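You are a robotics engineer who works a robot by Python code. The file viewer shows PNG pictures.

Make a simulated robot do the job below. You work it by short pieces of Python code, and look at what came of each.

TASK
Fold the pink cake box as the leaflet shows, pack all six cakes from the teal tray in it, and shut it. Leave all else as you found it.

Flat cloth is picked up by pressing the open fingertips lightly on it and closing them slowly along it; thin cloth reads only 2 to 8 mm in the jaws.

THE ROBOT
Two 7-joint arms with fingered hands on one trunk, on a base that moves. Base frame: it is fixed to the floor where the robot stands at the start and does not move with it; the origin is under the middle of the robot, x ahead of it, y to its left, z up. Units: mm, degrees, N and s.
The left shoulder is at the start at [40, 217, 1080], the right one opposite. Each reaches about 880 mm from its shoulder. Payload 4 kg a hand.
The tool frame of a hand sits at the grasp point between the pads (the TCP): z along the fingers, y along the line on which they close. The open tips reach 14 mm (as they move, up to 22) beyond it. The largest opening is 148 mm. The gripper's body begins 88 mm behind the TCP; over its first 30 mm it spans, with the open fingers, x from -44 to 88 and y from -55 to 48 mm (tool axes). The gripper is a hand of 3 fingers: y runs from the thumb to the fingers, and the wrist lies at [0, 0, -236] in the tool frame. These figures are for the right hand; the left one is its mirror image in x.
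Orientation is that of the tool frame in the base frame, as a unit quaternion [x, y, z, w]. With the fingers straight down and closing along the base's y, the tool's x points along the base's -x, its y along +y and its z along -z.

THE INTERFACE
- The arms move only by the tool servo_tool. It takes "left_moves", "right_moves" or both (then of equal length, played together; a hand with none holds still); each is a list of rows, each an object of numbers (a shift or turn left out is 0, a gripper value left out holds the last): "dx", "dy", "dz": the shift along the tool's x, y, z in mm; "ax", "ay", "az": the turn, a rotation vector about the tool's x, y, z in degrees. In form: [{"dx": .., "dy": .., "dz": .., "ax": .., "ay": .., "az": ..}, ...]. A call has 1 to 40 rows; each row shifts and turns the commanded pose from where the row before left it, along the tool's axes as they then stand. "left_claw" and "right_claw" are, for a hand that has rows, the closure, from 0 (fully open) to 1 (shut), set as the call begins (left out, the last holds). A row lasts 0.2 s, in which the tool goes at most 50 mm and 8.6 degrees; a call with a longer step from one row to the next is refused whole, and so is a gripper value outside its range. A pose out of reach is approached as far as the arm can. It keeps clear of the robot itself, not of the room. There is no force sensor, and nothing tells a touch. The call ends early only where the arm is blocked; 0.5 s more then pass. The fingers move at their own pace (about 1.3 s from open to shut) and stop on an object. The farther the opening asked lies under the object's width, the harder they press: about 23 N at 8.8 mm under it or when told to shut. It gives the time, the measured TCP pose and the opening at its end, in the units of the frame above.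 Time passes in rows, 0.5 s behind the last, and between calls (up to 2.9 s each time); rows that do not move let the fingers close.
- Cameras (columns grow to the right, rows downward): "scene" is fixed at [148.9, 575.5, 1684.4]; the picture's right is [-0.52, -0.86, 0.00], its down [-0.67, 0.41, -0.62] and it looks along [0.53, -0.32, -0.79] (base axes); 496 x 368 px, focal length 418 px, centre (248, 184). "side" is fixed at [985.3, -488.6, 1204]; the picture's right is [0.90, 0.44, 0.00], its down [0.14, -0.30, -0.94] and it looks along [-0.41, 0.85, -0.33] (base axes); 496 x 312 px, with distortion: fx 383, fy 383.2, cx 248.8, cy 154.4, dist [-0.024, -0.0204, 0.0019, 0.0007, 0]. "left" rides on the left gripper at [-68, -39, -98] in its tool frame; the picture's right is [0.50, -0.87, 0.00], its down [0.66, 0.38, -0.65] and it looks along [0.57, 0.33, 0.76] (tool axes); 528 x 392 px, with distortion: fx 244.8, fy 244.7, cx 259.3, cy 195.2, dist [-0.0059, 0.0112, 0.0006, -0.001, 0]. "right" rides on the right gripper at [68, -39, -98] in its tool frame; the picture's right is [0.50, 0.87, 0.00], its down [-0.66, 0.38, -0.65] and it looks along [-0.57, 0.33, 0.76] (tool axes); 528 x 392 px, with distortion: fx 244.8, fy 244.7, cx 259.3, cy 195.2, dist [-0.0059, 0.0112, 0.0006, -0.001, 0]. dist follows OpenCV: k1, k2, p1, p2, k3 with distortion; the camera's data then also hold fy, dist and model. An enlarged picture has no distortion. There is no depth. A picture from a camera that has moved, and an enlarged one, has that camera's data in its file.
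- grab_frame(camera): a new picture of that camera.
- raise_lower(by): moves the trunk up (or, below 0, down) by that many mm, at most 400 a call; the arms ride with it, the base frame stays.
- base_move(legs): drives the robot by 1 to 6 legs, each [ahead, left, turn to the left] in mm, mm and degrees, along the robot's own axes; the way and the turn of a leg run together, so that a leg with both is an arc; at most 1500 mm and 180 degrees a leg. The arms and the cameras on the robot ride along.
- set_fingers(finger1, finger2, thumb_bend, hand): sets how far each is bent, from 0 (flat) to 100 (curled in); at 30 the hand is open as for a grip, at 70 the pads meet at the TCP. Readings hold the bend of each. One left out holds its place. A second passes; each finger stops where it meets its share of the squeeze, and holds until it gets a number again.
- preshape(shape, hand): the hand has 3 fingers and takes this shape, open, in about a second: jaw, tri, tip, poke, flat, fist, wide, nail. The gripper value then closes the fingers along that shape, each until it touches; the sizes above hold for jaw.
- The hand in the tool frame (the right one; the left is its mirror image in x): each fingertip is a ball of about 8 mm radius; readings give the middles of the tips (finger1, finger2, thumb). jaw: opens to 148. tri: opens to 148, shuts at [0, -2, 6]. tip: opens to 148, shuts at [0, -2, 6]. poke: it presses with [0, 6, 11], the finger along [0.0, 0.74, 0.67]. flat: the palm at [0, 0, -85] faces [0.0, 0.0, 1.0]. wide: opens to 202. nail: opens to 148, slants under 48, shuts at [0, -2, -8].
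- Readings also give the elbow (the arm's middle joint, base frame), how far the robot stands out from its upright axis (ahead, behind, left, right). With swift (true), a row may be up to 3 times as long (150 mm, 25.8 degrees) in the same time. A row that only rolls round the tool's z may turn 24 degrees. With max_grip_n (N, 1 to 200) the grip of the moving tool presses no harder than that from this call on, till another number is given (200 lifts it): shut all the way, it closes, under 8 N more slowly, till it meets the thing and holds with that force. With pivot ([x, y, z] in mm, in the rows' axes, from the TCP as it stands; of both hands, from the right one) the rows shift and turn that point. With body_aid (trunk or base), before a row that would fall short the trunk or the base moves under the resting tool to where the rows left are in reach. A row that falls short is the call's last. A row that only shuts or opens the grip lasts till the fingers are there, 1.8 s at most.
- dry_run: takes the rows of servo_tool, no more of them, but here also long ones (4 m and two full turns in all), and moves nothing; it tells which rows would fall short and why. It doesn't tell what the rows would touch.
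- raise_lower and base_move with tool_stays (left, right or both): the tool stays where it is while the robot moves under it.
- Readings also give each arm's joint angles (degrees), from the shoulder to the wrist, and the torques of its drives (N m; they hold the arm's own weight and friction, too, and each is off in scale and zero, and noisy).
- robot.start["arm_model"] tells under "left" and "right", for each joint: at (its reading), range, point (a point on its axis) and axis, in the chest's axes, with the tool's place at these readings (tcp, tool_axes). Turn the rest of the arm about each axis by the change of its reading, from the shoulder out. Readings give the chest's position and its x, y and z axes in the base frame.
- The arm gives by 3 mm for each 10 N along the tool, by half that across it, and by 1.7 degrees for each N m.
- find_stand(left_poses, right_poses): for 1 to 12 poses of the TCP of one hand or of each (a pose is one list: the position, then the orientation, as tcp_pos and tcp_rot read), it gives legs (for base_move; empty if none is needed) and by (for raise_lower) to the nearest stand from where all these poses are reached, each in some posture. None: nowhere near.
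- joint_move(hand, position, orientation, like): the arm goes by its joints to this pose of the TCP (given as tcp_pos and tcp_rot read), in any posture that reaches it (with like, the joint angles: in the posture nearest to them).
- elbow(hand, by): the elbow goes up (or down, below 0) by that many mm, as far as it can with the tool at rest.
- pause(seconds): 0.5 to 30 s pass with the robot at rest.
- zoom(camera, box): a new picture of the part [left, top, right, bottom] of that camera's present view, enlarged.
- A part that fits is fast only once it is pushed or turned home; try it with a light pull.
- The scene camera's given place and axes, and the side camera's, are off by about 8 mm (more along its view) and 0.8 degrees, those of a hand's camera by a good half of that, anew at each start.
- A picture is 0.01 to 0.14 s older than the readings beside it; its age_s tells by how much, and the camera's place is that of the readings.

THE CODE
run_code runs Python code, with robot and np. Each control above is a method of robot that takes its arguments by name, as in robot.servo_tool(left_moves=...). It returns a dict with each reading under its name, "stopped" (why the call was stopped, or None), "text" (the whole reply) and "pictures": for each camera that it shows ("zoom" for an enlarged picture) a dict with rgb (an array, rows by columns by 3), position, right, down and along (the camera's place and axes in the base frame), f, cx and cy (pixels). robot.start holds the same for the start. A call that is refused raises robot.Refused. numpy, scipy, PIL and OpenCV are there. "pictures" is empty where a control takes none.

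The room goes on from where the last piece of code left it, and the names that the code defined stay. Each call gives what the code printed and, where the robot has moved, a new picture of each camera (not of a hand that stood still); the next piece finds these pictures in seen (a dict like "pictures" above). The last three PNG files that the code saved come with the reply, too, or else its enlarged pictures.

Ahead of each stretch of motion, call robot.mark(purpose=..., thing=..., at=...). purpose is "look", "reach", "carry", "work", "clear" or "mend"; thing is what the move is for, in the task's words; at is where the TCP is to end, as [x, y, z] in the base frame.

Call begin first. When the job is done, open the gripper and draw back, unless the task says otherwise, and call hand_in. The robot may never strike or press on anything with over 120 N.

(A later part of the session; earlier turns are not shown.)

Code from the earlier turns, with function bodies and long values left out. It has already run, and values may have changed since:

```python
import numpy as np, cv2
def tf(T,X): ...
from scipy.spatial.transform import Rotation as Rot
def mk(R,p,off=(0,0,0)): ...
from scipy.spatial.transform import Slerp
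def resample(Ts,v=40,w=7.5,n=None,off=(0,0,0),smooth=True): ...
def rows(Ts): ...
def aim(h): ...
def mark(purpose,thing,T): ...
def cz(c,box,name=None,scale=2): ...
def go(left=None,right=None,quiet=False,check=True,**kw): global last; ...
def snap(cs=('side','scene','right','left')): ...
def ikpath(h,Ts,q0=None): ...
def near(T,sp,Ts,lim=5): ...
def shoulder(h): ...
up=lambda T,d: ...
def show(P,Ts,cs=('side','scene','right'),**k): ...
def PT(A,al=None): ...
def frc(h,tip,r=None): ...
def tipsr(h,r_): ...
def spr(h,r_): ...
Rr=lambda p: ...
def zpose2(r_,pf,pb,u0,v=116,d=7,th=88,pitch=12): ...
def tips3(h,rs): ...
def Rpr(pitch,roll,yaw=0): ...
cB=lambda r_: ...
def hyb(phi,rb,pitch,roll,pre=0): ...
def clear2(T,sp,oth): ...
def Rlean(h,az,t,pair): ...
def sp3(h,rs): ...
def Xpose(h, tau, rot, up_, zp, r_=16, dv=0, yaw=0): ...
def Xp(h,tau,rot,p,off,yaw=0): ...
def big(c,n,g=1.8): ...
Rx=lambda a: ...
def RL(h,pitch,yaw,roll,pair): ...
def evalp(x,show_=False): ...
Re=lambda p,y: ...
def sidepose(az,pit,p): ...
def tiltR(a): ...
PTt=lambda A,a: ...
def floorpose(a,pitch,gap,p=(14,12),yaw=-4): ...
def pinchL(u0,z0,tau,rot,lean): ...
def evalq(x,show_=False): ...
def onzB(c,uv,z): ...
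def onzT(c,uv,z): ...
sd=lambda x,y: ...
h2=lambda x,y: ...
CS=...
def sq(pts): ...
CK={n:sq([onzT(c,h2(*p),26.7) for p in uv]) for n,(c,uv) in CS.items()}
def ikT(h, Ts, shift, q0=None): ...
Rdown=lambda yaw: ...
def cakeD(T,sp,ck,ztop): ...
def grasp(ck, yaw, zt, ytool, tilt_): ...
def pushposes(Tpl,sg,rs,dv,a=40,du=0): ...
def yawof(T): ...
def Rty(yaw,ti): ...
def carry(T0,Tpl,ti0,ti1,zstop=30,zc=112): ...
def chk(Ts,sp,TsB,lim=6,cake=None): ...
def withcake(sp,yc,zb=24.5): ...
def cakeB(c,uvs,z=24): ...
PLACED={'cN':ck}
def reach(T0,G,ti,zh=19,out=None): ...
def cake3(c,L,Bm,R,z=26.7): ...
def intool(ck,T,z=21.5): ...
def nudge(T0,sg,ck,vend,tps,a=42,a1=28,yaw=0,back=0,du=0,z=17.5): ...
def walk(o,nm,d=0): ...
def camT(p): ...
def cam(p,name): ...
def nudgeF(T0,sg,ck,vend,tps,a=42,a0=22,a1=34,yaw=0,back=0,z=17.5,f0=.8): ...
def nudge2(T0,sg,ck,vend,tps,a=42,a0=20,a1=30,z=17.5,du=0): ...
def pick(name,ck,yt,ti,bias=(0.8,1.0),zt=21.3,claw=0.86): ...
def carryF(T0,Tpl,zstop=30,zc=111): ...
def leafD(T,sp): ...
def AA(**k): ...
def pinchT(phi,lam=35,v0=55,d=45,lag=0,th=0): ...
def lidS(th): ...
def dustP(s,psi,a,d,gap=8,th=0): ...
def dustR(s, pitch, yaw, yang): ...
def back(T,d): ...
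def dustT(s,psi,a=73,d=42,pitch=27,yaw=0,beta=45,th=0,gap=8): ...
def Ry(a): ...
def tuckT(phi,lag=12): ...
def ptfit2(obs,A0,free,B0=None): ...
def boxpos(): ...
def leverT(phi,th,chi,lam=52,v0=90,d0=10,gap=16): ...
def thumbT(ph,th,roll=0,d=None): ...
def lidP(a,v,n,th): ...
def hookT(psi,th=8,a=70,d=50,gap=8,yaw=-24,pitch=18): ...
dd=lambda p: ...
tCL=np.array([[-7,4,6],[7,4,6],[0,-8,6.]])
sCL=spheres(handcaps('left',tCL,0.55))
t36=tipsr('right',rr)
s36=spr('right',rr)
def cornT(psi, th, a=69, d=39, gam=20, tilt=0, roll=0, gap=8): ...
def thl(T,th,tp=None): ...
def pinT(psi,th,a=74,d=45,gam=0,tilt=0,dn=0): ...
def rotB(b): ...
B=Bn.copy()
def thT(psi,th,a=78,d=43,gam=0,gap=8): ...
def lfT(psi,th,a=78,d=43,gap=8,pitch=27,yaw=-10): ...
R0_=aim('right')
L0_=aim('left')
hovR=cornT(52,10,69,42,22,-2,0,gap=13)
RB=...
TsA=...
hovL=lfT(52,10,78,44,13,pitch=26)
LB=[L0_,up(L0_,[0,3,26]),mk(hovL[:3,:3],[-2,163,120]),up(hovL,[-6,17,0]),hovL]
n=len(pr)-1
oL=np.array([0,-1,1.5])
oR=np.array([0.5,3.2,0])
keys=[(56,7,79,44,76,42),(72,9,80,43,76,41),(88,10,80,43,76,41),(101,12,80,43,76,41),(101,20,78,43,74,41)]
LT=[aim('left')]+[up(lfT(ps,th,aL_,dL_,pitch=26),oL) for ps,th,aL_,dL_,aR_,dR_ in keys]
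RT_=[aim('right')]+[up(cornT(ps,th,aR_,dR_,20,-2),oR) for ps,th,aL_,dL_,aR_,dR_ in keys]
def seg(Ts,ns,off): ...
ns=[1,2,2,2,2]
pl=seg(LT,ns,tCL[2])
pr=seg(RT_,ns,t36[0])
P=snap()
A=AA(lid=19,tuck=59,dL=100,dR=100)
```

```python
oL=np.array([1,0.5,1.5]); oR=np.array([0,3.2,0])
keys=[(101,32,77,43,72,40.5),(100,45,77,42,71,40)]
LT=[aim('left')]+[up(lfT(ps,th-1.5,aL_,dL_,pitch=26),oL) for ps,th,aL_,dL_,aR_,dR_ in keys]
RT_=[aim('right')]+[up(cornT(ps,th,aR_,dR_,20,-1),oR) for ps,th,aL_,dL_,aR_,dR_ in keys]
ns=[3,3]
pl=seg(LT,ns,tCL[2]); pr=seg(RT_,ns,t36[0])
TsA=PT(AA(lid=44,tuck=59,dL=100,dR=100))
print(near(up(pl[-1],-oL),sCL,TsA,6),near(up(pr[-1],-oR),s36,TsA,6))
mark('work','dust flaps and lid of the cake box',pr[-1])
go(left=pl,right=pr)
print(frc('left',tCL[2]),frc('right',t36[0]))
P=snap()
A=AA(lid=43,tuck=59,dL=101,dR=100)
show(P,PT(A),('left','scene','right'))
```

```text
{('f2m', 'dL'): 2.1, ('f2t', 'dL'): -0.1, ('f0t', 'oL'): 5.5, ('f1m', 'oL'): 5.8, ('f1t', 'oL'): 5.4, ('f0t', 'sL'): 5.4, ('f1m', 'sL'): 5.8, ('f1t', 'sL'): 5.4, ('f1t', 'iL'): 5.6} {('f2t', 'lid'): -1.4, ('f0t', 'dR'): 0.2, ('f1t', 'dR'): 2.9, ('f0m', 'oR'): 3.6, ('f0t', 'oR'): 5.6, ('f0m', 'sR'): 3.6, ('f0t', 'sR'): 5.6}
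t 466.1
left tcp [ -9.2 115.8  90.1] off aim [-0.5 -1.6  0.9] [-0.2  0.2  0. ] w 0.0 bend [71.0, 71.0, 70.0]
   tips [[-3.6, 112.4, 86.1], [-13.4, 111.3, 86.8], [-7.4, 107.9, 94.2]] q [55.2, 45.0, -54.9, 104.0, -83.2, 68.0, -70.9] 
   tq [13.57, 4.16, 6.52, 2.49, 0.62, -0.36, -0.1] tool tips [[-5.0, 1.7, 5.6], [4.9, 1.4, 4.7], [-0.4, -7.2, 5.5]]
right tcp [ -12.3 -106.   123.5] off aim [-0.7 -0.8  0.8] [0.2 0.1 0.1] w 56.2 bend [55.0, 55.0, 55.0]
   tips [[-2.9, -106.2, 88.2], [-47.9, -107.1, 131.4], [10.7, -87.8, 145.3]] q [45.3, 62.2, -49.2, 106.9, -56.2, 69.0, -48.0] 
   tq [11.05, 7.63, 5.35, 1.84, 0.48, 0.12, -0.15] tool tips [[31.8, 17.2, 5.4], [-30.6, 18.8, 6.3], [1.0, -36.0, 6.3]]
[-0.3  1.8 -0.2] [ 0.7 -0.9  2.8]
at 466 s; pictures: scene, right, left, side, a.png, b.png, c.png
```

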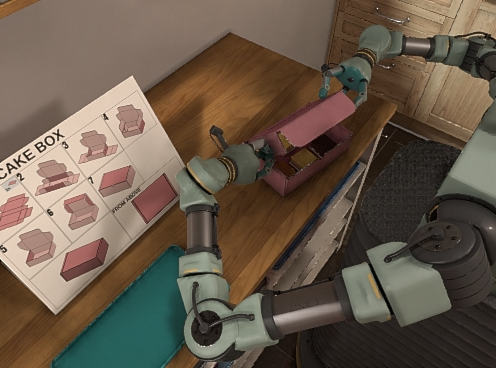

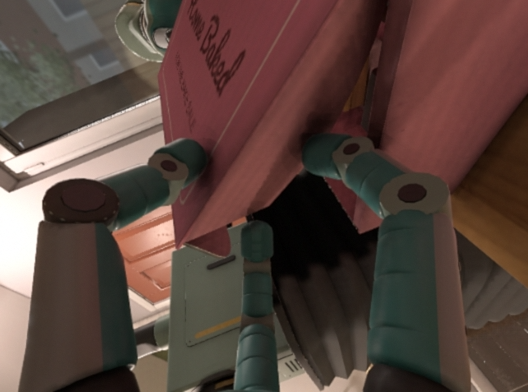

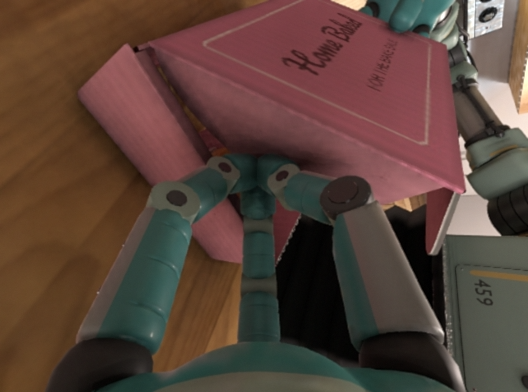

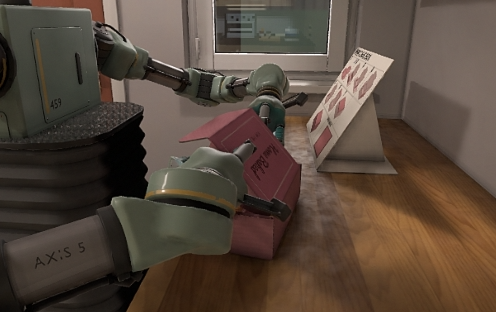

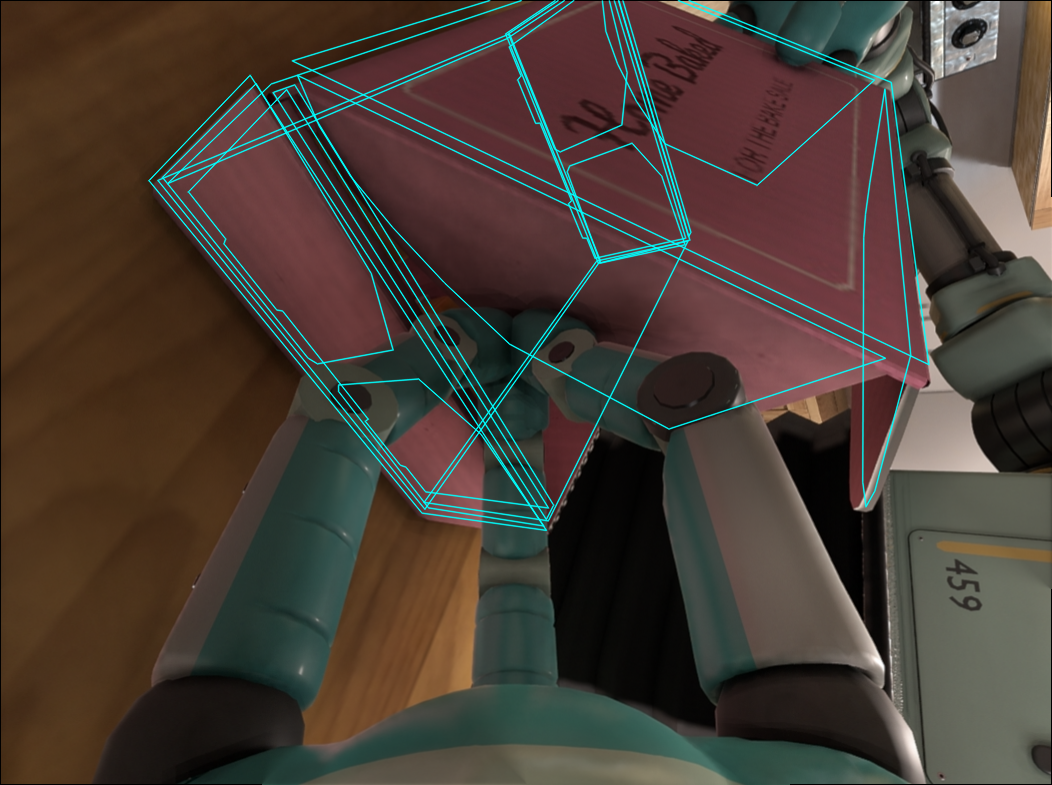

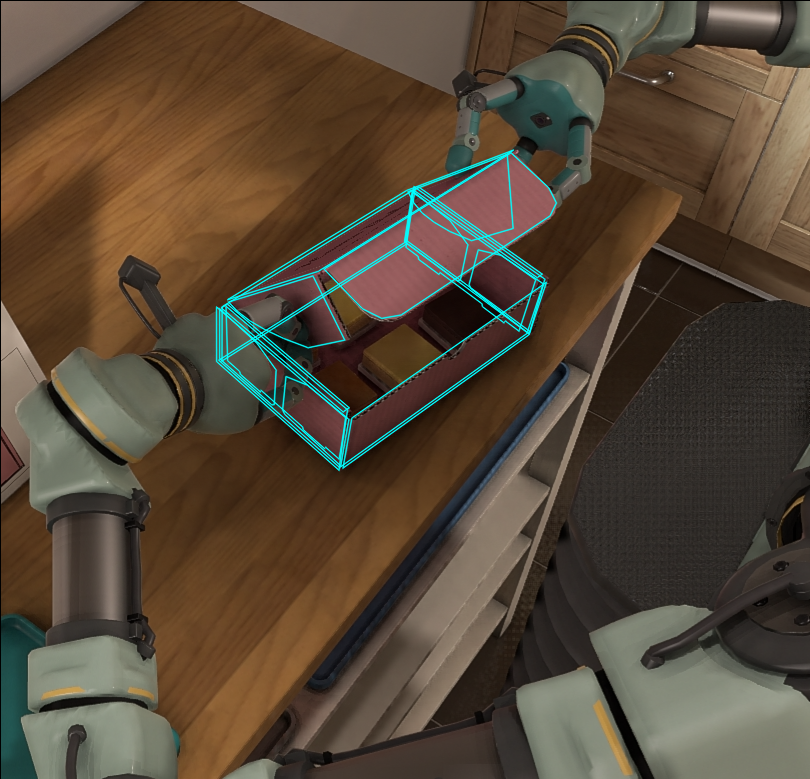

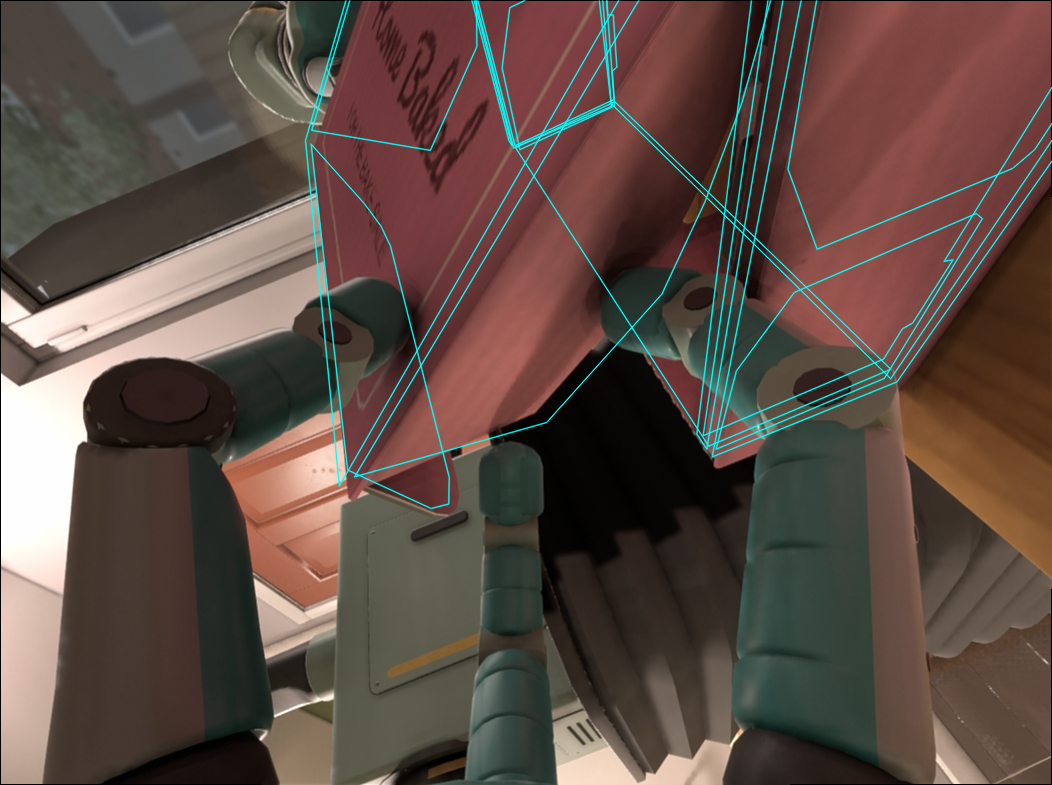

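```python
print('shoulders',[shoulder(h).round(0) if callable(shoulder) else None for h in ('left','right')])
def tuckP(phi,th,d,v,gap=8): return tf(PT(AA(lid=th,tuck=phi))['tuck'],[291+d,v,-3-gap])
def coneT(R_,phi,th,d,v,gap=8):
    n_=-PT(AA(lid=th,tuck=phi))['tuck'][:3,2]; i=int(np.argmin((tCL@R_.T)@n_))
    return mk(R_,tuckP(phi,th,d,v,gap),tCL[i]),i
keysT=[(59,48,46),(82,55,46),(108,65,45),(103,69,38)]
for v in (-30,):
  for pitch in (30,45,58):
    for yaw in (-40,-60,-80):
      for yang in (240,270,300,330):
        R_=dustR(1,pitch,yaw,yang); o=[]; Ts=[]
        for phi,th,d in keysT:
            T,i=coneT(R_,phi,th,d,v); Ts.append(T)
            n_=near(T,sCL,PT(AA(lid=th,tuck=phi,dL=90,dR=90)),30)
            o.append((i,min([x for k,x in n_.items() if not(k[0].endswith('t') and k[1]=='tuck')] or [30])))
        q=ikpath('left',Ts)
        if min(x for _,x in o)>-3: print(pitch,yaw,yang,o,'q4',q[:,3].max(),'q6',q[:,5].min(),'q7',q[-1,6],'e',q[:,-1].max())
```

```text
shoulders [array([-463.,  176.,  284.]), array([-371., -247.,  284.])]
30 -40 270 [(0, -0.8), (0, -0.7), (0, -1.1), (0, -1.0)] q4 142.0 q6 79.0 q7 12.0 e 22.2
30 -60 270 [(0, 1.1), (0, 4.2), (2, -0.9), (2, -2.8)] q4 142.0 q6 79.0 q7 68.0 e 62.9
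30 -60 300 [(1, 0.9), (0, 5.5), (0, 2.4), (0, 2.6)] q4 142.0 q6 79.0 q7 52.0 e 60.8
30 -60 330 [(1, -1.9), (1, 6.7), (0, -0.1), (0, -0.0)] q4 142.0 q6 79.0 q7 19.0 e 62.2
30 -80 240 [(0, -0.3), (0, 8.0), (2, -2.1), (2, -2.5)] q4 142.0 q6 93.0 q7 158.0 e 36.0
30 -80 270 [(0, 2.9), (0, 8.5), (2, -0.5), (2, -2.3)] q4 142.0 q6 93.0 q7 129.0 e 36.9
30 -80 300 [(1, 0.8), (1, 9.8), (2, -2.1), (2, -2.5)] q4 142.0 q6 92.0 q7 99.0 e 37.0
30 -80 330 [(1, -0.7), (1, 8.4), (0, -0.5), (0, -1.1)] q4 142.0 q6 93.0 q7 68.0 e 34.6
45 -40 270 [(0, 2.9), (0, 1.7), (0, -1.1), (0, -1.0)] q4 142.0 q6 100.0 q7 14.0 e 0.0
45 -60 240 [(0, 3.0), (0, 8.2), (2, -2.0), (2, -1.7)] q4 142.0 q6 79.0 q7 116.0 e 14.5
45 -60 270 [(0, 4.8), (0, 6.5), (2, 0.5), (2, -0.7)] q4 142.0 q6 79.0 q7 85.0 e 14.8
45 -60 300 [(1, 5.3), (0, 6.0), (0, 0.9), (0, 1.0)] q4 142.0 q6 79.0 q7 58.0 e 12.6
45 -60 330 [(1, 3.1), (0, 7.0), (0, -1.9), (0, -1.6)] q4 142.0 q6 79.0 q7 27.0 e 14.8
45 -80 240 [(0, 4.3), (2, 10.8), (2, 0.4), (2, 0.8)] q4 142.0 q6 91.0 q7 148.0 e 3.5
45 -80 270 [(0, 6.5), (0, 10.7), (2, 0.5), (2, 0.6)] q4 142.0 q6 88.0 q7 122.0 e 0.1
45 -80 300 [(1, 5.2), (0, 10.3), (2, 0.8), (2, 1.1)] q4 142.0 q6 88.0 q7 91.0 e 1.1
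45 -80 330 [(1, 4.1), (0, 10.3), (0, 2.0), (0, 2.0)] q4 142.0 q6 93.0 q7 54.0 e 1.1
58 -40 270 [(0, 5.7), (0, 3.2), (2, -2.5), (2, -2.1)] q4 134.0 q6 102.0 q7 16.0 e 0.0
58 -60 300 [(1, 8.9), (0, 5.8), (0, -1.0), (0, -0.8)] q4 136.0 q6 111.0 q7 14.0 e 0.0
58 -80 300 [(1, 8.8), (2, 9.5), (2, -1.3), (2, -1.0)] q4 136.0 q6 121.0 q7 34.0 e 0.0
58 -80 330 [(1, 8.0), (0, 8.3), (0, -0.7), (0, -0.4)] q4 134.0 q6 115.0 q7 10.0 e 0.0
at 466 s; pictures: none, as the robot has not moved
```

```python
print(PLACED, CS if 'CS' in globals() else None)
for r_ in (55,68):
  tl_=tipsr('left',r_); sl_=spr('left',r_); fmL=(tl_[0]+tl_[1])/2
  for pitch in (58,66,74):
    R_=dustR(1,pitch,-90,270); o=[]; Ts=[]
    for phi,th,d in keysT:
        T=mk(R_,tuckP(phi,th,d,8),fmL); Ts.append(T)
        n_=near(T,sl_,PT(AA(lid=th,tuck=phi,dL=90,dR=90)),40)
        oo={k:x for k,x in n_.items() if not(k[0] in('f0t','f1t') and k[1]=='tuck')}; k=min(oo,key=oo.get); o.append((k,oo[k]))
    q=ikpath('left',Ts); print(r_,pitch,o,q[-1])
def ridT(th,a=92,v=-86,pitch=58,yaw=5,gap=8): return mk(dustR(-1,pitch,yaw,270),lidP(a,v,-1.5-gap,th),t36[2])
for th in (48,60,70,91):
    T=ridT(th); print(th,tf(T,t36).round(0).tolist(),near(T,s36,PT(AA(lid=th,tuck=95,dL=90,dR=90)),12),ikpath('right',[T]))
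z1=cz('right',[330,0,430,170],'a.png'); z2=cz('left',[110,30,260,180],'b.png')
```

```text
[132, 117, 107],
        [134, 119, 109],
        [135, 119, 109]],

       [[198, 177, 159],
        [198, 177, 159],
        [197, 177, 158],
        ...,
        [134, 118, 109],
        [135, 119, 110],
        [137, 121, 111]],

       [[198, 177, 158],
        [197, 176, 158],
        [198, 179, 160],
        ...,
        [131, 116, 107],
        [135, 119, 110],
        [137, 122, 113]],

       ...,

       [[ 25,  61,  57],
        [ 24,  60,  56],
        [ 24,  59,  57],
        ...,
        [ 32,  23,  17],
        [ 36,  26,  20],
        [ 37,  27,  21]],

       [[ 27,  64,  60],
        [ 25,  62,  58],
        [ 23,  59,  56],
        ...,
        [ 34,  25,  19],
        [ 37,  27,  22],
        [ 39,  29,  23]],

       [[ 28,  65,  62],
        [ 26,  63,  60],
        [ 24,  61,  58],
        ...,
        [ 35,  25,  20],
        [ 36,  26,  21],
        [ 33,  23,  18]]], shape=(368, 496, 3), dtype=uint8)}, [(500, 263), (636, 257), (639, 386), (500, 396)]), 'cF': ({'position': array([ 149.93,  579.47, 1679.22]), 'right': array([-0.53, -0.85,  0.01]), 'down': array([-0.67,  0.41, -0.62]), 'along': array([ 0.52, -0.33, -0.78]), 'f': 1156.4, 'cx': 436.2, 'cy': -141.1, 'age_s': 0.023, 'rgb': array([[[199, 177, 159],
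        [198, 177, 158],
        [199, 178, 159],
        ...,
        [132, 117, 107],
        [134, 119, 109],
        [135, 119, 109]],

       [[198, 177, 159],
        [198, 177, 159],
        [197, 177, 158],
        ...,
        [134, 118, 109],
        [135, 119, 110],
        [137, 121, 111]],

       [[198, 177, 158],
        [197, 176, 158],
        [198, 179, 160],
        ...,
        [131, 116, 107],
        [135, 119, 110],
        [137, 122, 113]],

       ...,

       [[ 25,  61,  57],
        [ 24,  60,  56],
        [ 24,  59,  57],
        ...,
        [ 32,  23,  17],
        [ 36,  26,  20],
        [ 37,  27,  21]],

       [[ 27,  64,  60],
        [ 25,  62,  58],
        [ 23,  59,  56],
        ...,
        [ 34,  25,  19],
        [ 37,  27,  22],
        [ 39,  29,  23]],

       [[ 28,  65,  62],
        [ 26,  63,  60],
        [ 24,  61,  58],
        ...,
        [ 35,  25,  20],
        [ 36,  26,  21],
        [ 33,  23,  18]]], shape=(368, 496, 3), dtype=uint8)}, [(426, 85), (518, 151), (432, 247), (336, 177)]), 'yN': ({'position': array([ 149.93,  579.47, 1679.22]), 'right': array([-0.53, -0.85,  0.01]), 'down': array([-0.67,  0.41, -0.62]), 'along': array([ 0.52, -0.33, -0.78]), 'f': 1156.4, 'cx': 436.2, 'cy': -141.1, 'age_s': 0.023, 'rgb': array([[[199, 177, 159],
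        [198, 177, 158],
        [199, 178, 159],
        ...,
        [132, 117, 107],
        [134, 119, 109],
        [135, 119, 109]],

       [[198, 177, 159],
        [198, 177, 159],
        [197, 177, 158],
        ...,
        [134, 118, 109],
        [135, 119, 110],
        [137, 121, 111]],

       [[198, 177, 158],
        [197, 176, 158],
        [198, 179, 160],
        ...,
        [131, 116, 107],
        [135, 119, 110],
        [137, 122, 113]],

       ...,

       [[ 25,  61,  57],
        [ 24,  60,  56],
        [ 24,  59,  57],
        ...,
        [ 32,  23,  17],
        [ 36,  26,  20],
        [ 37,  27,  21]],

       [[ 27,  64,  60],
        [ 25,  62,  58],
        [ 23,  59,  56],
        ...,
        [ 34,  25,  19],
        [ 37,  27,  22],
        [ 39,  29,  23]],

       [[ 28,  65,  62],
        [ 26,  63,  60],
        [ 24,  61,  58],
        ...,
        [ 35,  25,  20],
        [ 36,  26,  21],
        [ 33,  23,  18]]], shape=(368, 496, 3), dtype=uint8)}, [(399, 403), (493, 494), (387, 604), (290, 508)]), 'yF': ({'position': array([ 149.93,  579.47, 1679.22]), 'right': array([-0.53, -0.85,  0.01]), 'down': array([-0.67,  0.41, -0.62]), 'along': array([ 0.52, -0.33, -0.78]), 'f': 1569.4, 'cx': 766.2, 'cy': -322.9, 'age_s': 0.023, 'rgb': array([[[206, 185, 167],
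        [205, 185, 167],
        [205, 185, 166],
        ...,
        [ 46,  28,  18],
        [ 47,  29,  19],
        [ 45,  27,  17]],

       [[205, 184, 166],
        [205, 185, 166],
        [206, 186, 167],
        ...,
        [ 45,  27,  18],
        [ 46,  28,  19],
        [ 44,  25,  16]],

       [[205, 184, 166],
        [205, 185, 166],
        [205, 185, 166],
        ...,
        [ 46,  27,  18],
        [ 45,  26,  18],
        [ 42,  22,  13]],

       ...,

       [[ 95,  66,  36],
        [ 97,  67,  36],
        [100,  69,  37],
        ...,
        [143,  99,  55],
        [146, 102,  58],
        [148, 105,  60]],

       [[ 96,  66,  36],
        [ 99,  68,  37],
        [101,  68,  37],
        ...,
        [144, 100,  56],
        [147, 103,  59],
        [150, 106,  62]],

       [[ 98,  68,  38],
        [ 99,  67,  36],
        [102,  69,  37],
        ...,
        [147, 104,  59],
        [148, 104,  59],
        [145, 102,  57]]], shape=(368, 496, 3), dtype=uint8)}, [(674, 157), (776, 290), (611, 415), (510, 272)]), 'tF': ({'position': array([ 149.93,  579.47, 1679.22]), 'right': array([-0.53, -0.85,  0.01]), 'down': array([-0.67,  0.41, -0.62]), 'along': array([ 0.52, -0.33, -0.78]), 'f': 1569.4, 'cx': 766.2, 'cy': -322.9, 'age_s': 0.023, 'rgb': array([[[206, 185, 167],
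        [205, 185, 167],
        [205, 185, 166],
        ...,
        [ 46,  28,  18],
        [ 47,  29,  19],
        [ 45,  27,  17]],

       [[205, 184, 166],
        [205, 185, 166],
        [206, 186, 167],
        ...,
        [ 45,  27,  18],
        [ 46,  28,  19],
        [ 44,  25,  16]],

       [[205, 184, 166],
        [205, 185, 166],
        [205, 185, 166],
        ...,
        [ 46,  27,  18],
        [ 45,  26,  18],
        [ 42,  22,  13]],

       ...,

       [[ 95,  66,  36],
        [ 97,  67,  36],
        [100,  69,  37],
        ...,
        [143,  99,  55],
        [146, 102,  58],
        [148, 105,  60]],

       [[ 96,  66,  36],
        [ 99,  68,  37],
        [101,  68,  37],
        ...,
        [144, 100,  56],
        [147, 103,  59],
        [150, 106,  62]],

       [[ 98,  68,  38],
        [ 99,  67,  36],
        [102,  69,  37],
        ...,
        [147, 104,  59],
        [148, 104,  59],
        [145, 102,  57]]], shape=(368, 496, 3), dtype=uint8)}, [(369, 407), (505, 521), (357, 697), (215, 570)])}
55 58 [(('f0m', 'tuck'), 14.6), (('f0m', 'tuck'), 16.7), (('f0t', 'front'), 10.7), (('f0t', 'front'), 7.7)] [  92.    9.  -88.  131. -162.  126.   63.    0.]
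55 66 [(('f0m', 'tuck'), 15.7), (('f0m', 'tuck'), 16.4), (('f2t', 'lid'), 7.0), (('f0t', 'front'), 7.7)] [  89.    9.  -83.  125. -155.  126.   56.    0.]
55 74 [(('f0m', 'tuck'), 16.4), (('f2t', 'lid'), 10.4), (('f2t', 'lid'), -1.1), (('f2t', 'lid'), 1.0)] [  90.   10.  -83.  119. -144.  121.   53.    0.]
68 58 [(('f0m', 'tuck'), 16.7), (('f0m', 'tuck'), 17.5), (('f0t', 'front'), 10.7), (('f0t', 'front'), 7.7)] [  92.    9.  -87.  130. -162.  126.   61.    0.]
68 66 [(('f0m', 'tuck'), 17.4), (('f0m', 'tuck'), 16.8), (('f0m', 'tuck'), 9.5), (('f0t', 'front'), 7.7)] [  90.    9.  -83.  124. -154.  126.   55.    0.]
68 74 [(('f0m', 'tuck'), 17.8), (('f0m', 'tuck'), 15.7), (('f0m', 'tuck'), 7.1), (('f0m', 'tuck'), 7.4)] [  91.   10.  -83.  117. -143.  120.   53.    0.]
48 [[49.0, -129.0, 106.0], [-13.0, -134.0, 106.0], [14.0, -86.0, 135.0]] {('f2t', 'lid'): 0.0} [[  78.   57.  -66.  116. -103.   91.  -52.    0.]]
60 [[36.0, -129.0, 92.0], [-26.0, -134.0, 92.0], [1.0, -86.0, 120.0]] {('f2t', 'lid'): 0.0} [[  75.   58.  -66.  119. -105.   89.  -50.    0.]]
70 [[28.0, -129.0, 78.0], [-34.0, -134.0, 78.0], [-7.0, -86.0, 106.0]] {('f2t', 'lid'): 0.0, ('f0t', 'oR'): 7.3, ('f1t', 'oR'): 11.6, ('f0t', 'sR'): 7.3, ('f1t', 'sR'): 11.6} [[  73.   59.  -65.  121. -106.   87.  -49.    0.]]
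91 [[19.0, -129.0, 45.0], [-43.0, -134.0, 45.0], [-16.0, -86.0, 74.0]] {('f2t', 'lid'): 0.0, ('f1t', 'eFR'): 10.8, ('f0t', 'eBR'): 5.4, ('f0t', 'oR'): 2.9, ('f1t', 'oR'): 8.3, ('f0t', 'iR'): 9.4} [[  67.   59.  -65.  123. -109.   84.  -47.    0.]]
at 466 s; pictures: a.png, b.png
```

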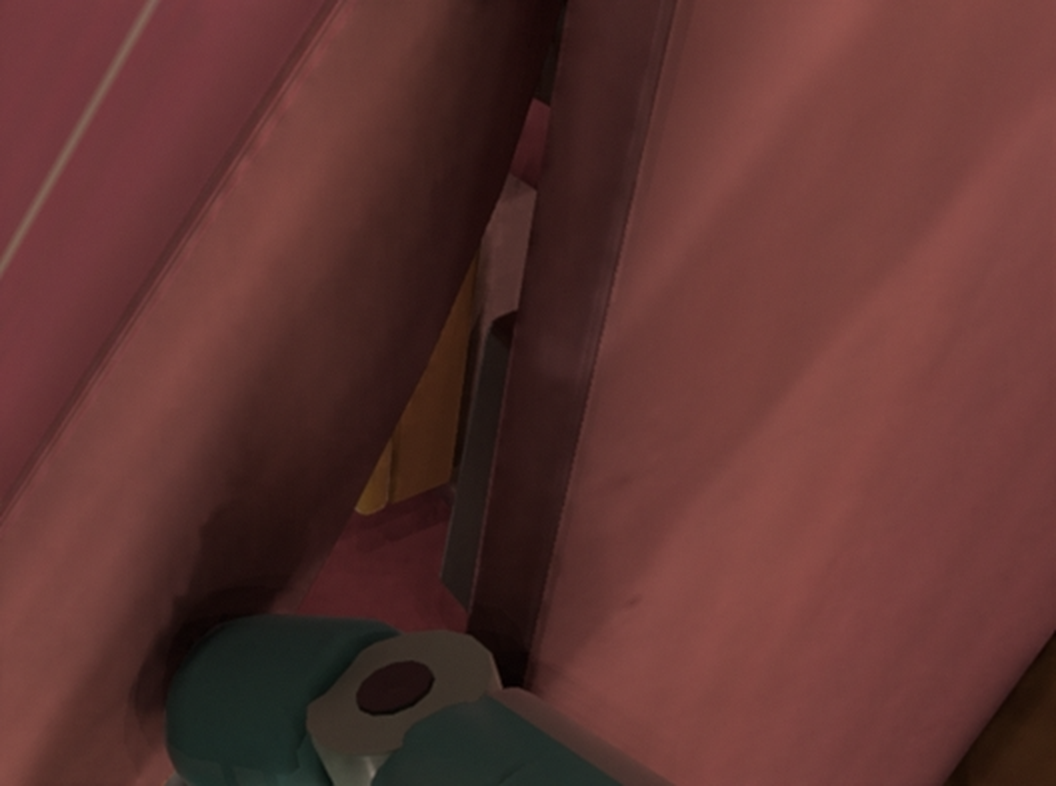

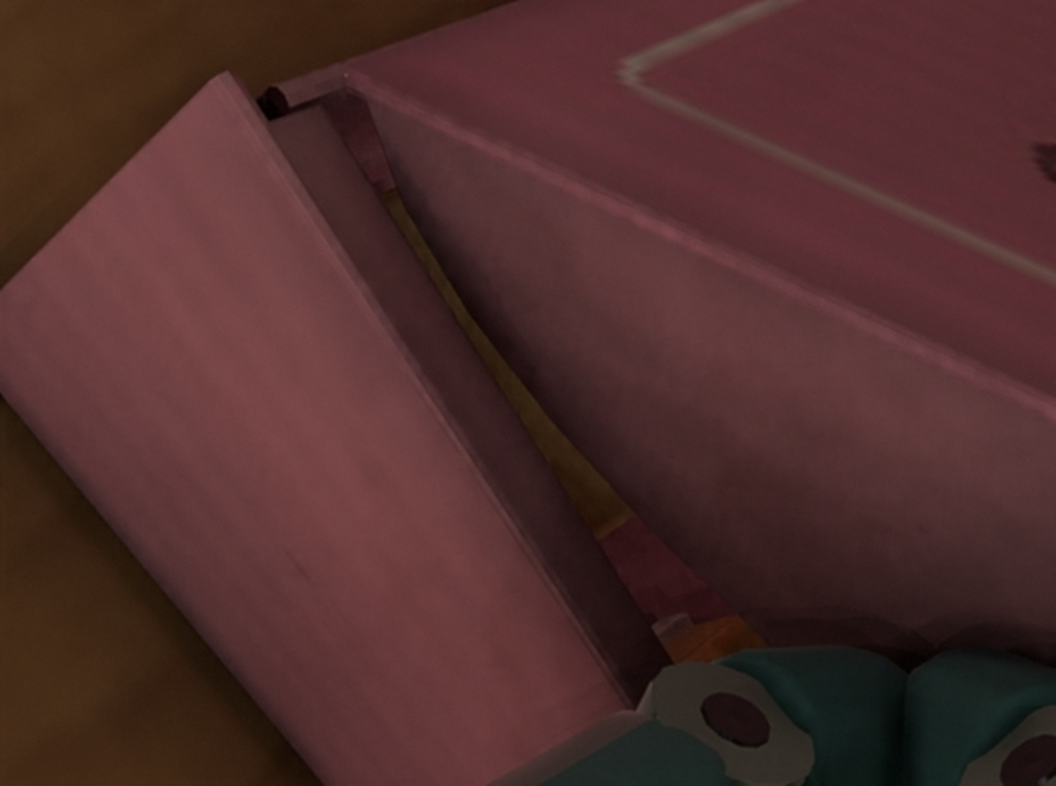

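```python
print(PLACED); print(str(CK)[:600] if not isinstance(CK,dict) else {k:(np.round(v,1).tolist() if not isinstance(v,(dict,tuple)) else str(v)[:150]) for k,v in CK.items()})
for z in (30,38):
  for nm,pts in {'yB':[(340,273),(379,303),(344,324),(303,296)],'yF':[(403,324),(441,353),(399,383),(362,352)],'oB':[(291,315),(319,346)],'oF':[(347,362),(379,393)],'cB':[(400,237),(437,262),(398,290),(363,262)],'cF':[(460,282),(499,312),(455,342),(423,315)]}.items():
    print(z,nm,[onzB(P['scene'],p,z)[:2].round(0).tolist() for p in pts])
```

```text
{'cN': array([ 46.5, -74. ,   3. ]), 'tN': array([43.5, 74. , -1. ]), 'yF': array([43.8,  0.8,  0. ]), 'cF': array([-31, -68,  -2]), 'tF': array([-28.5,  77. ,  -2. ]), 'yN': array([-34.5,   3.8,   0. ])}
{'cN': [-75.0, 440.0, 42.5, 49.6], 'cF': [7.3, 428.0, 0.5, 48.1], 'yN': [-72.0, 527.3, -5.0, 48.9], 'yF': [1.5, 538.5, -11.7, 49.1], 'tF': [6.5, 626.0, 1.5, 49.6], 'tN': [-74.6, 620.5, -23.1, 48.3]}
30 yB [[65.0, -15.0], [16.0, -16.0], [18.0, 25.0], [65.0, 29.0]]
30 yF [[-15.0, -14.0], [-59.0, -15.0], [-59.0, 36.0], [-15.0, 36.0]]
30 oB [[55.0, 52.0], [13.0, 59.0]]
30 oF [[-15.0, 53.0], [-56.0, 56.0]]
30 cB [[64.0, -89.0], [19.0, -92.0], [17.0, -40.0], [62.0, -41.0]]
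30 cF [[-11.0, -89.0], [-58.0, -88.0], [-58.0, -33.0], [-18.0, -35.0]]
38 yB [[60.0, -9.0], [11.0, -10.0], [13.0, 30.0], [60.0, 35.0]]
38 yF [[-19.0, -8.0], [-63.0, -8.0], [-64.0, 42.0], [-20.0, 41.0]]
38 oB [[50.0, 58.0], [8.0, 64.0]]
38 oF [[-20.0, 58.0], [-61.0, 62.0]]
38 cB [[58.0, -83.0], [14.0, -85.0], [12.0, -33.0], [57.0, -34.0]]
38 cF [[-16.0, -82.0], [-63.0, -81.0], [-62.0, -26.0], [-23.0, -28.0]]
at 466 s; pictures: none, as the robot has not moved
```

```python
r62=62; t62=tipsr('left',r62); s62=spr('left',r62); fmL=(t62[0]+t62[1])/2
RtL=dustR(1,68,-90,270)
def tkT(phi,th,d=46,v=6,gap=8): return mk(RtL,tuckP(phi,th,d,v,gap),fmL)
def ridT(th,a=100,v=-88,pitch=60,yaw=2,gap=8): return mk(dustR(-1,pitch,yaw,270),lidP(a,v,-1.5-gap,th),t36[2])
print(lidP(100,0,-9.5,90), lidP(100,0,-8-1.5,90))
L0_=aim('left'); R0_=aim('right'); print(tf(R0_,t36[2]),thl(R0_,44))
Rend=ridT(48)
def mixR(Ta,Tb,f,p,off):
    R_=Slerp([0,1],Rot.from_matrix([Ta[:3,:3],Tb[:3,:3]]))(f).as_matrix(); return mk(R_,p,off)
pa=tf(R0_,t36[2]); pb=tf(Rend,t36[2])+[0,2,-1]
fr=np.array([0,.07,.17,.29,.42,.55,.68,.8,.91,1.]); fp=np.clip(np.arange(10)/4,0,1)
prr=[mixR(R0_,Rend,f,pa+(pb-pa)*g,t36[2]) for f,g in zip(fr,fp)]
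print('turn',np.degrees(Rot.from_matrix(R0_[:3,:3].T@Rend[:3,:3]).magnitude()))
hovL=tkT(59,48,gap=20)
L1_=up(L0_,[-6,42,28])
p1=[L0_,up(L0_,[0,6,1]),up(L0_,[-1,16,6]),up(L0_,[-3,29,16]),L1_]
LB=[L1_,mk(dustR(1,40,-30,270),[-35,165,170]),mk(dustR(1,56,-62,270),[-55,100,215]),up(hovL,[0,15,14]),hovL]
p2=resample(LB,v=[30,35,35,14]); print(len(p2))
TsA=PT(AA(lid=48,tuck=59,dL=89,dR=89))
for T in p2: print(T[:3,3].round(0),near(T,s62,TsA,14),leafD(T,s62))
for T in prr: print(tf(T,t36).round(0).tolist(),near(T,s36,TsA,3))
def handgap(Tl,sl,Tr,sr):
    a=tf(Tl,sl[0]); b=tf(Tr,sr[0]); D_=np.linalg.norm(a[:,None]-b[None],axis=2)-sl[1][:,None]-sr[1][None]; i,j=np.unravel_index(D_.argmin(),D_.shape); return round(D_[i,j]),str(sl[2][i]),str(sr[2][j])
print([handgap(tkT(ph,th,d),s62,ridT(th),s36) for ph,th,d in keysT])
print(robot.dry_run(left_moves=rows([B@T for T in p1+p2[1:]]+[B@tkT(ph,th,d) for ph,th,d in keysT]))['text'][:600])
```

```text
[-24.    0.   75.5] [-24.    0.   75.5]
[ 10.75 -87.25 145.24] [[70.0, -105.0, -44.0], [133.0, -106.0, -44.0], [102.0, -87.0, 7.0]]
turn 60.53653426425697
15
[-15. 159. 117.] {} (99, 'f0p')
[-21. 163. 135.] {} (114, 'f0m')
[-28. 165. 151.] {} (128, 'f0m')
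[-33. 165. 166.] {} (144, 'f0m')
[-38. 163. 178.] {} (158, 'f0t')
[-43. 154. 190.] {} (175, 'f0t')
[-48. 139. 202.] {} (194, 'f0t')
[-52. 122. 210.] {} (213, 'f0t')
[-55. 105. 215.] {} (230, 'f0t')
[-56.  88. 215.] {} (244, 'f0t')
[-56.  67. 213.] {} (260, 'f0t')
[-57.  46. 209.] {} (277, 'f0t')
[-57.  28. 205.] {} (293, 'f0t')
[-57.  15. 199.] {} (302, 'f0t')
[-57.   6. 189.] {('f0t', 'tuck'): 12.0, ('f1t', 'tuck'): 12.0} (303, 'f0t')
[[-3.0, -105.0, 87.0], [-47.0, -106.0, 132.0], [11.0, -87.0, 145.0]] {('f0t', 'dR'): -8.1, ('f1t', 'dR'): -3.6, ('f0m', 'oR'): 2.1, ('f0m', 'sR'): 2.1}
[[-0.0, -108.0, 86.0], [-47.0, -108.0, 128.0], [10.0, -87.0, 144.0]] {('f0t', 'dR'): -8.3, ('f1t', 'dR'): -5.4}
[[4.0, -111.0, 85.0], [-45.0, -110.0, 123.0], [9.0, -87.0, 142.0]] {('f2t', 'lid'): 2.5, ('f0t', 'dR'): -4.6, ('f1t', 'dR'): -5.8}
[[10.0, -116.0, 86.0], [-43.0, -113.0, 119.0], [9.0, -86.0, 141.0]] {('f2t', 'lid'): 0.9, ('f0t', 'dR'): -0.4, ('f1t', 'dR'): -2.8}
[[16.0, -120.0, 87.0], [-40.0, -117.0, 115.0], [8.0, -86.0, 139.0]] {('f2t', 'lid'): -0.7, ('f1t', 'dR'): 0.7}
[[22.0, -124.0, 91.0], [-37.0, -121.0, 113.0], [8.0, -86.0, 139.0]] {('f2t', 'lid'): -0.7}
[[28.0, -127.0, 96.0], [-32.0, -125.0, 112.0], [8.0, -86.0, 139.0]] {('f2t', 'lid'): -0.7}
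[[33.0, -129.0, 102.0], [-28.0, -128.0, 111.0], [8.0, -86.0, 139.0]] {('f2t', 'lid'): -0.7}
[[38.0, -131.0, 107.0], [-25.0, -131.0, 111.0], [8.0, -86.0, 139.0]] {('f2t', 'lid'): -0.7}
[[41.0, -132.0, 112.0], [-21.0, -134.0, 112.0], [8.0, -86.0, 139.0]] {('f2t', 'lid'): -0.7}
[(78, 'f1t', 'f2m'), (73, 'f2t', 'f2m'), (63, 'f1m', 'f2t'), (63, 'f1m', 'f2t')]
every row is in reach
left fingertips at the last pose, as now bent (base frame): [[659.0, 78.0, 958.0], [660.0, 68.0, 959.0], [668.0, 74.0, 961.0]]
at 466 s; pictures: scene, side
```

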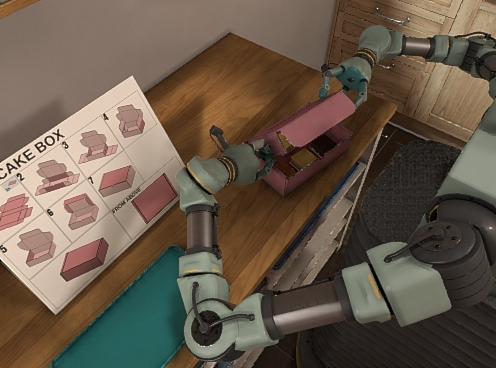

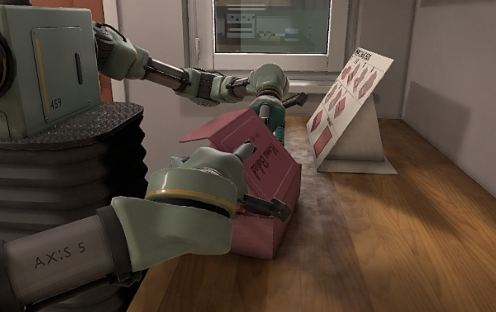

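```python
p1=[L0_,up(L0_,[0,3,0]),up(L0_,[0,7,1]),up(L0_,[0,14,4]),up(L0_,[-2,27,14]),L1_]
mark('clear','dust flaps of the cake box',p1[-1])
go(left=p1,right=prr[:6],quiet=True)
pr2=prr[5:]+[prr[-1]]*(len(p2)-len(prr[5:]))
mark('reach','tuck flap of the cake box',p2[-1])
go(left=p2,right=pr2,left_claw=1-2*(62-8)/148)
print(frc('right',t36[2]))
P=snap()
A=AA(lid=48,tuck=59,dL=89,dR=89)
show(P,PT(A),('side','scene','left'))
```

```text
t 471.2
left tcp [-56.4   4.2 188.8] off aim [ 1.  -1.8 -0.2] [-0.  -0.1 -0.1] w 105.4 bend [41.0, 41.0, 42.0]
   tips [[-83.3, 58.3, 171.1], [-82.5, -49.4, 171.8], [3.3, 4.6, 206.9]] q [102.8, 8.8, -77.4, 120.4, -137.2, 124.2, 55.1] 
   tq [14.19, 0.82, 6.07, -1.8, -0.47, -0.16, -0.06] tool tips [[-54.0, 31.7, 6.2], [53.7, 30.5, 6.0], [-0.5, -62.1, 5.7]]
right tcp [  11.1 -122.6  125.9] off aim [ 1.9 -2.4 -0.3] [0.3 0.1 0.1] w 55.6 bend [55.0, 55.0, 55.0]
   tips [[43.1, -134.1, 111.8], [-19.0, -136.8, 111.0], [10.5, -89.1, 138.3]] q [79.1, 57.9, -65.7, 119.6, -105.6, 92.2, -46.3] 
   tq [12.66, 1.65, 5.29, 0.21, 0.61, 0.36, -0.19] tool tips [[31.5, 18.1, 5.8], [-30.6, 18.8, 6.3], [0.6, -35.2, 6.2]]
[1.9 0.5 2.5]
at 471 s; pictures: scene, right, left, side, a.png, b.png, c.png
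```

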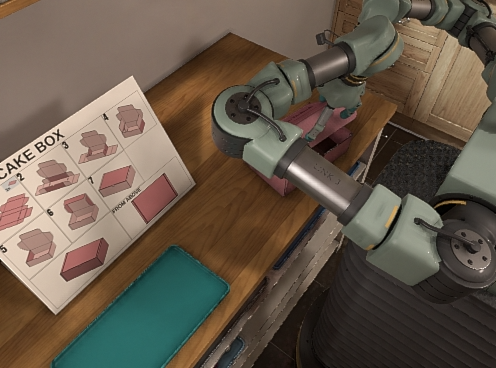

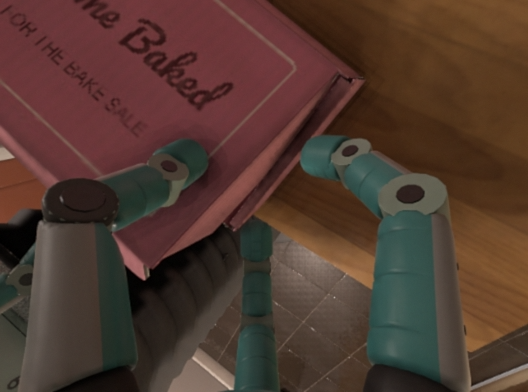

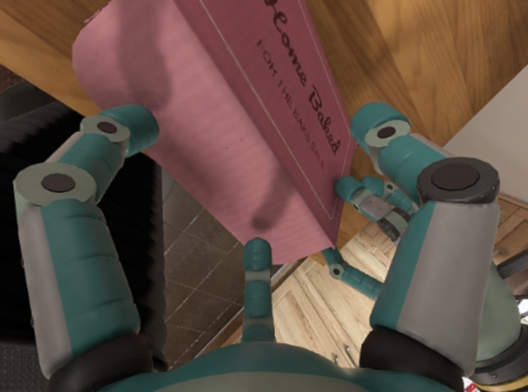

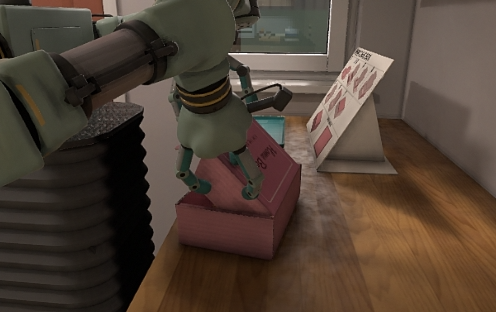

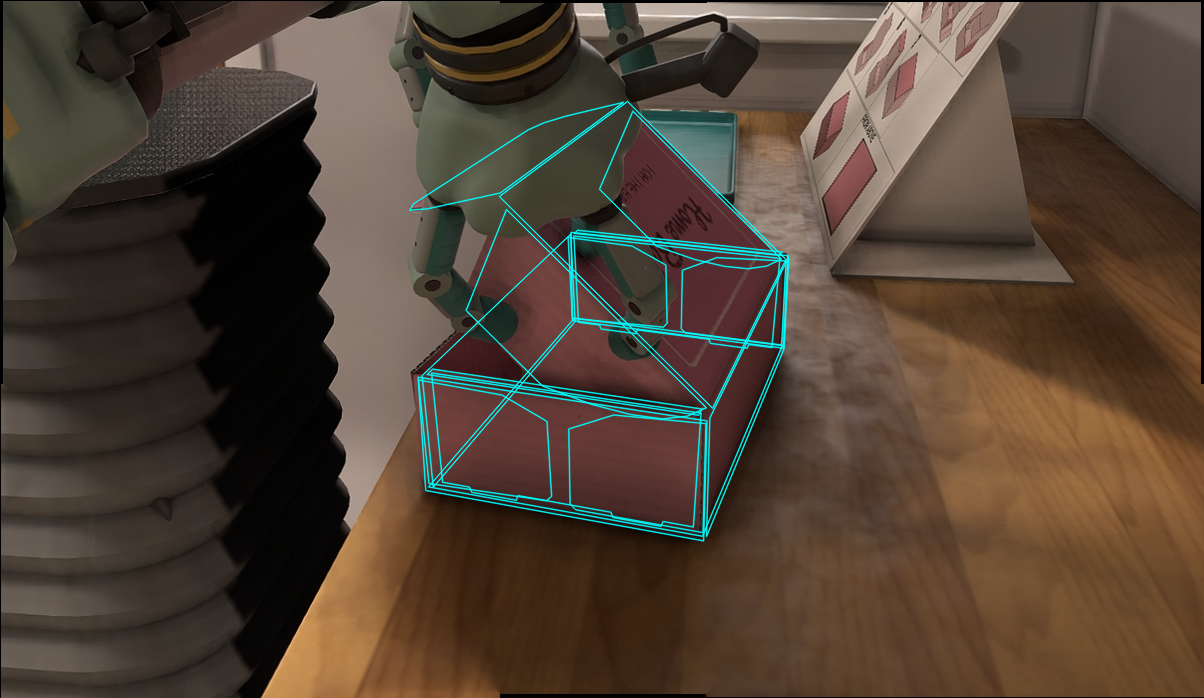

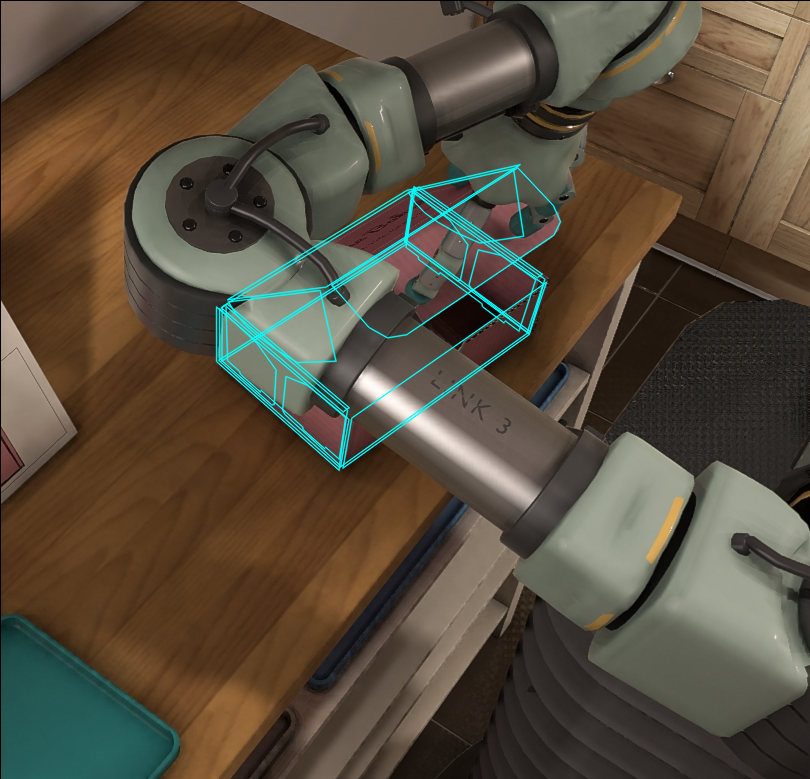

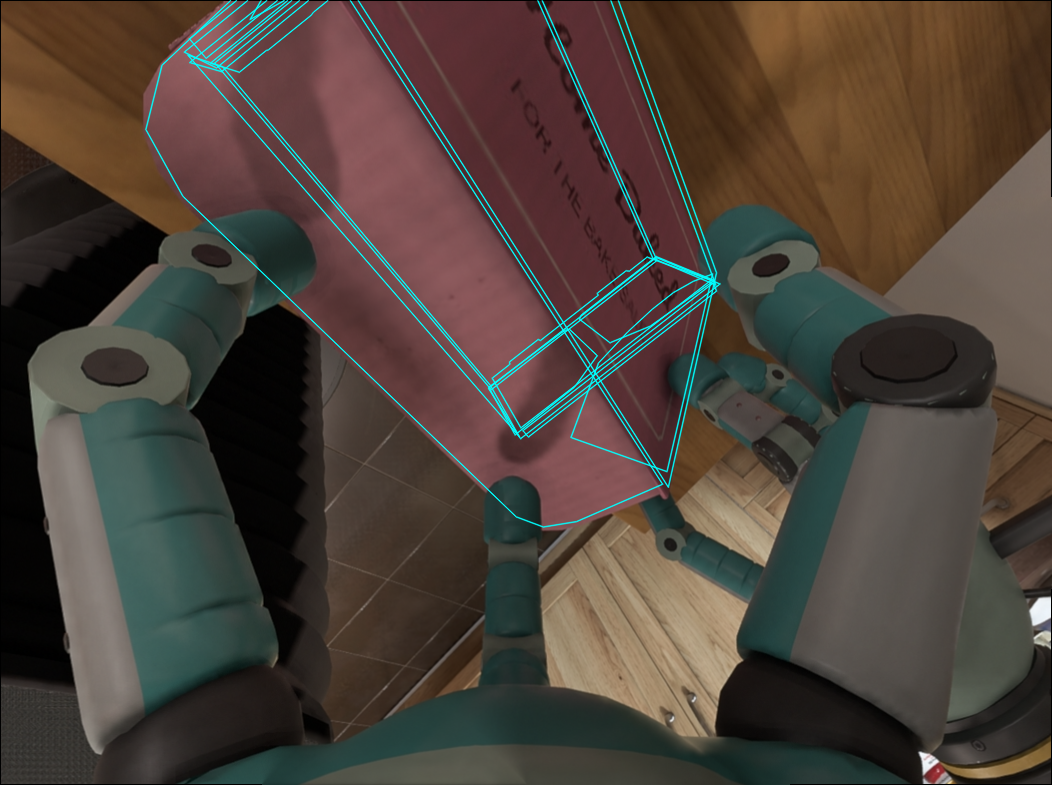

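```python
oL=np.array([0,1,0.]); oR=np.array([-1,2,-0.5])
keys=[(59,48,46),(72,51,46),(86,55,46),(98,59,45),(106,62,45)]
LT=[aim('left')]+[up(tkT(ph,th,d),oL) for ph,th,d in keys]
RT_=[aim('right')]+[up(ridT(th),oR) for ph,th,d in keys]
ns=[1,2,3,2,2]
pl=seg(LT,ns,fmL); pr=seg(RT_,ns,t36[2])
for a,b in zip(pl,pr): print(tf(a,fmL).round(0),tf(b,t36[2]).round(0))
mark('work','tuck flap and lid of the cake box',pl[-1])
go(left=pl,right=pr)
print(frc('left',fmL),frc('right',t36[2]))
P=snap()
A=AA(lid=62,tuck=105,dL=89,dR=89)
show(P,PT(A),('side','right','left'))
```

```text
[-84.   6. 172.] [  8. -86. 139.]
[-80.   7. 160.] [  7. -86. 139.]
[-81.   7. 151.] [  5. -86. 138.]
[-82.   7. 142.] [  3. -86. 136.]
[-82.   7. 135.] [  2. -86. 134.]
[-82.   7. 128.] [  0. -86. 132.]
[-81.   7. 121.] [ -1. -86. 131.]
[-79.   7. 113.] [ -4. -86. 128.]
[-77.   7. 104.] [ -6. -86. 125.]
[-75.   7.  99.] [ -7. -86. 123.]
[-73.   7.  93.] [ -9. -86. 121.]
t 473.9
left tcp [-47.9   4.7 110.2] off aim [-1.6 -2.3 -0.2] [ 0.2 -0.   0.1] w 108.3 bend [41.0, 41.0, 41.0]
   tips [[-75.8, 57.9, 93.0], [-73.9, -49.0, 93.0], [11.8, 5.2, 128.2]] q [94.7, 9.1, -85.1, 122.4, -145.2, 119.0, 59.3] 
   tq [14.87, 1.58, 6.04, -1.56, -1.02, -0.51, -0.12] tool tips [[-53.2, 32.3, 5.7], [53.7, 30.5, 6.0], [-0.5, -62.1, 5.7]]
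right tcp [  -7.8 -121.9  108.7] off aim [-0.2 -1.8  0.7] [ 0.3 -0.1  0.2] w 56.4 bend [55.0, 55.0, 55.0]
   tips [[24.2, -133.4, 94.6], [-37.9, -136.1, 93.7], [-9.0, -86.5, 123.2]] q [76.3, 59.1, -65.8, 123.7, -107.1, 89.5, -43.0] 
   tq [12.23, 1.8, 5.9, 0.32, 0.54, -0.07, -0.13] tool tips [[31.5, 18.1, 5.8], [-30.6, 18.8, 6.3], [0.2, -37.9, 5.4]]
[-3.6 -0.3  2.1] [ 1.1 -1.1  1.6]
at 474 s; pictures: scene, right, left, side, a.png, b.png, c.png
```

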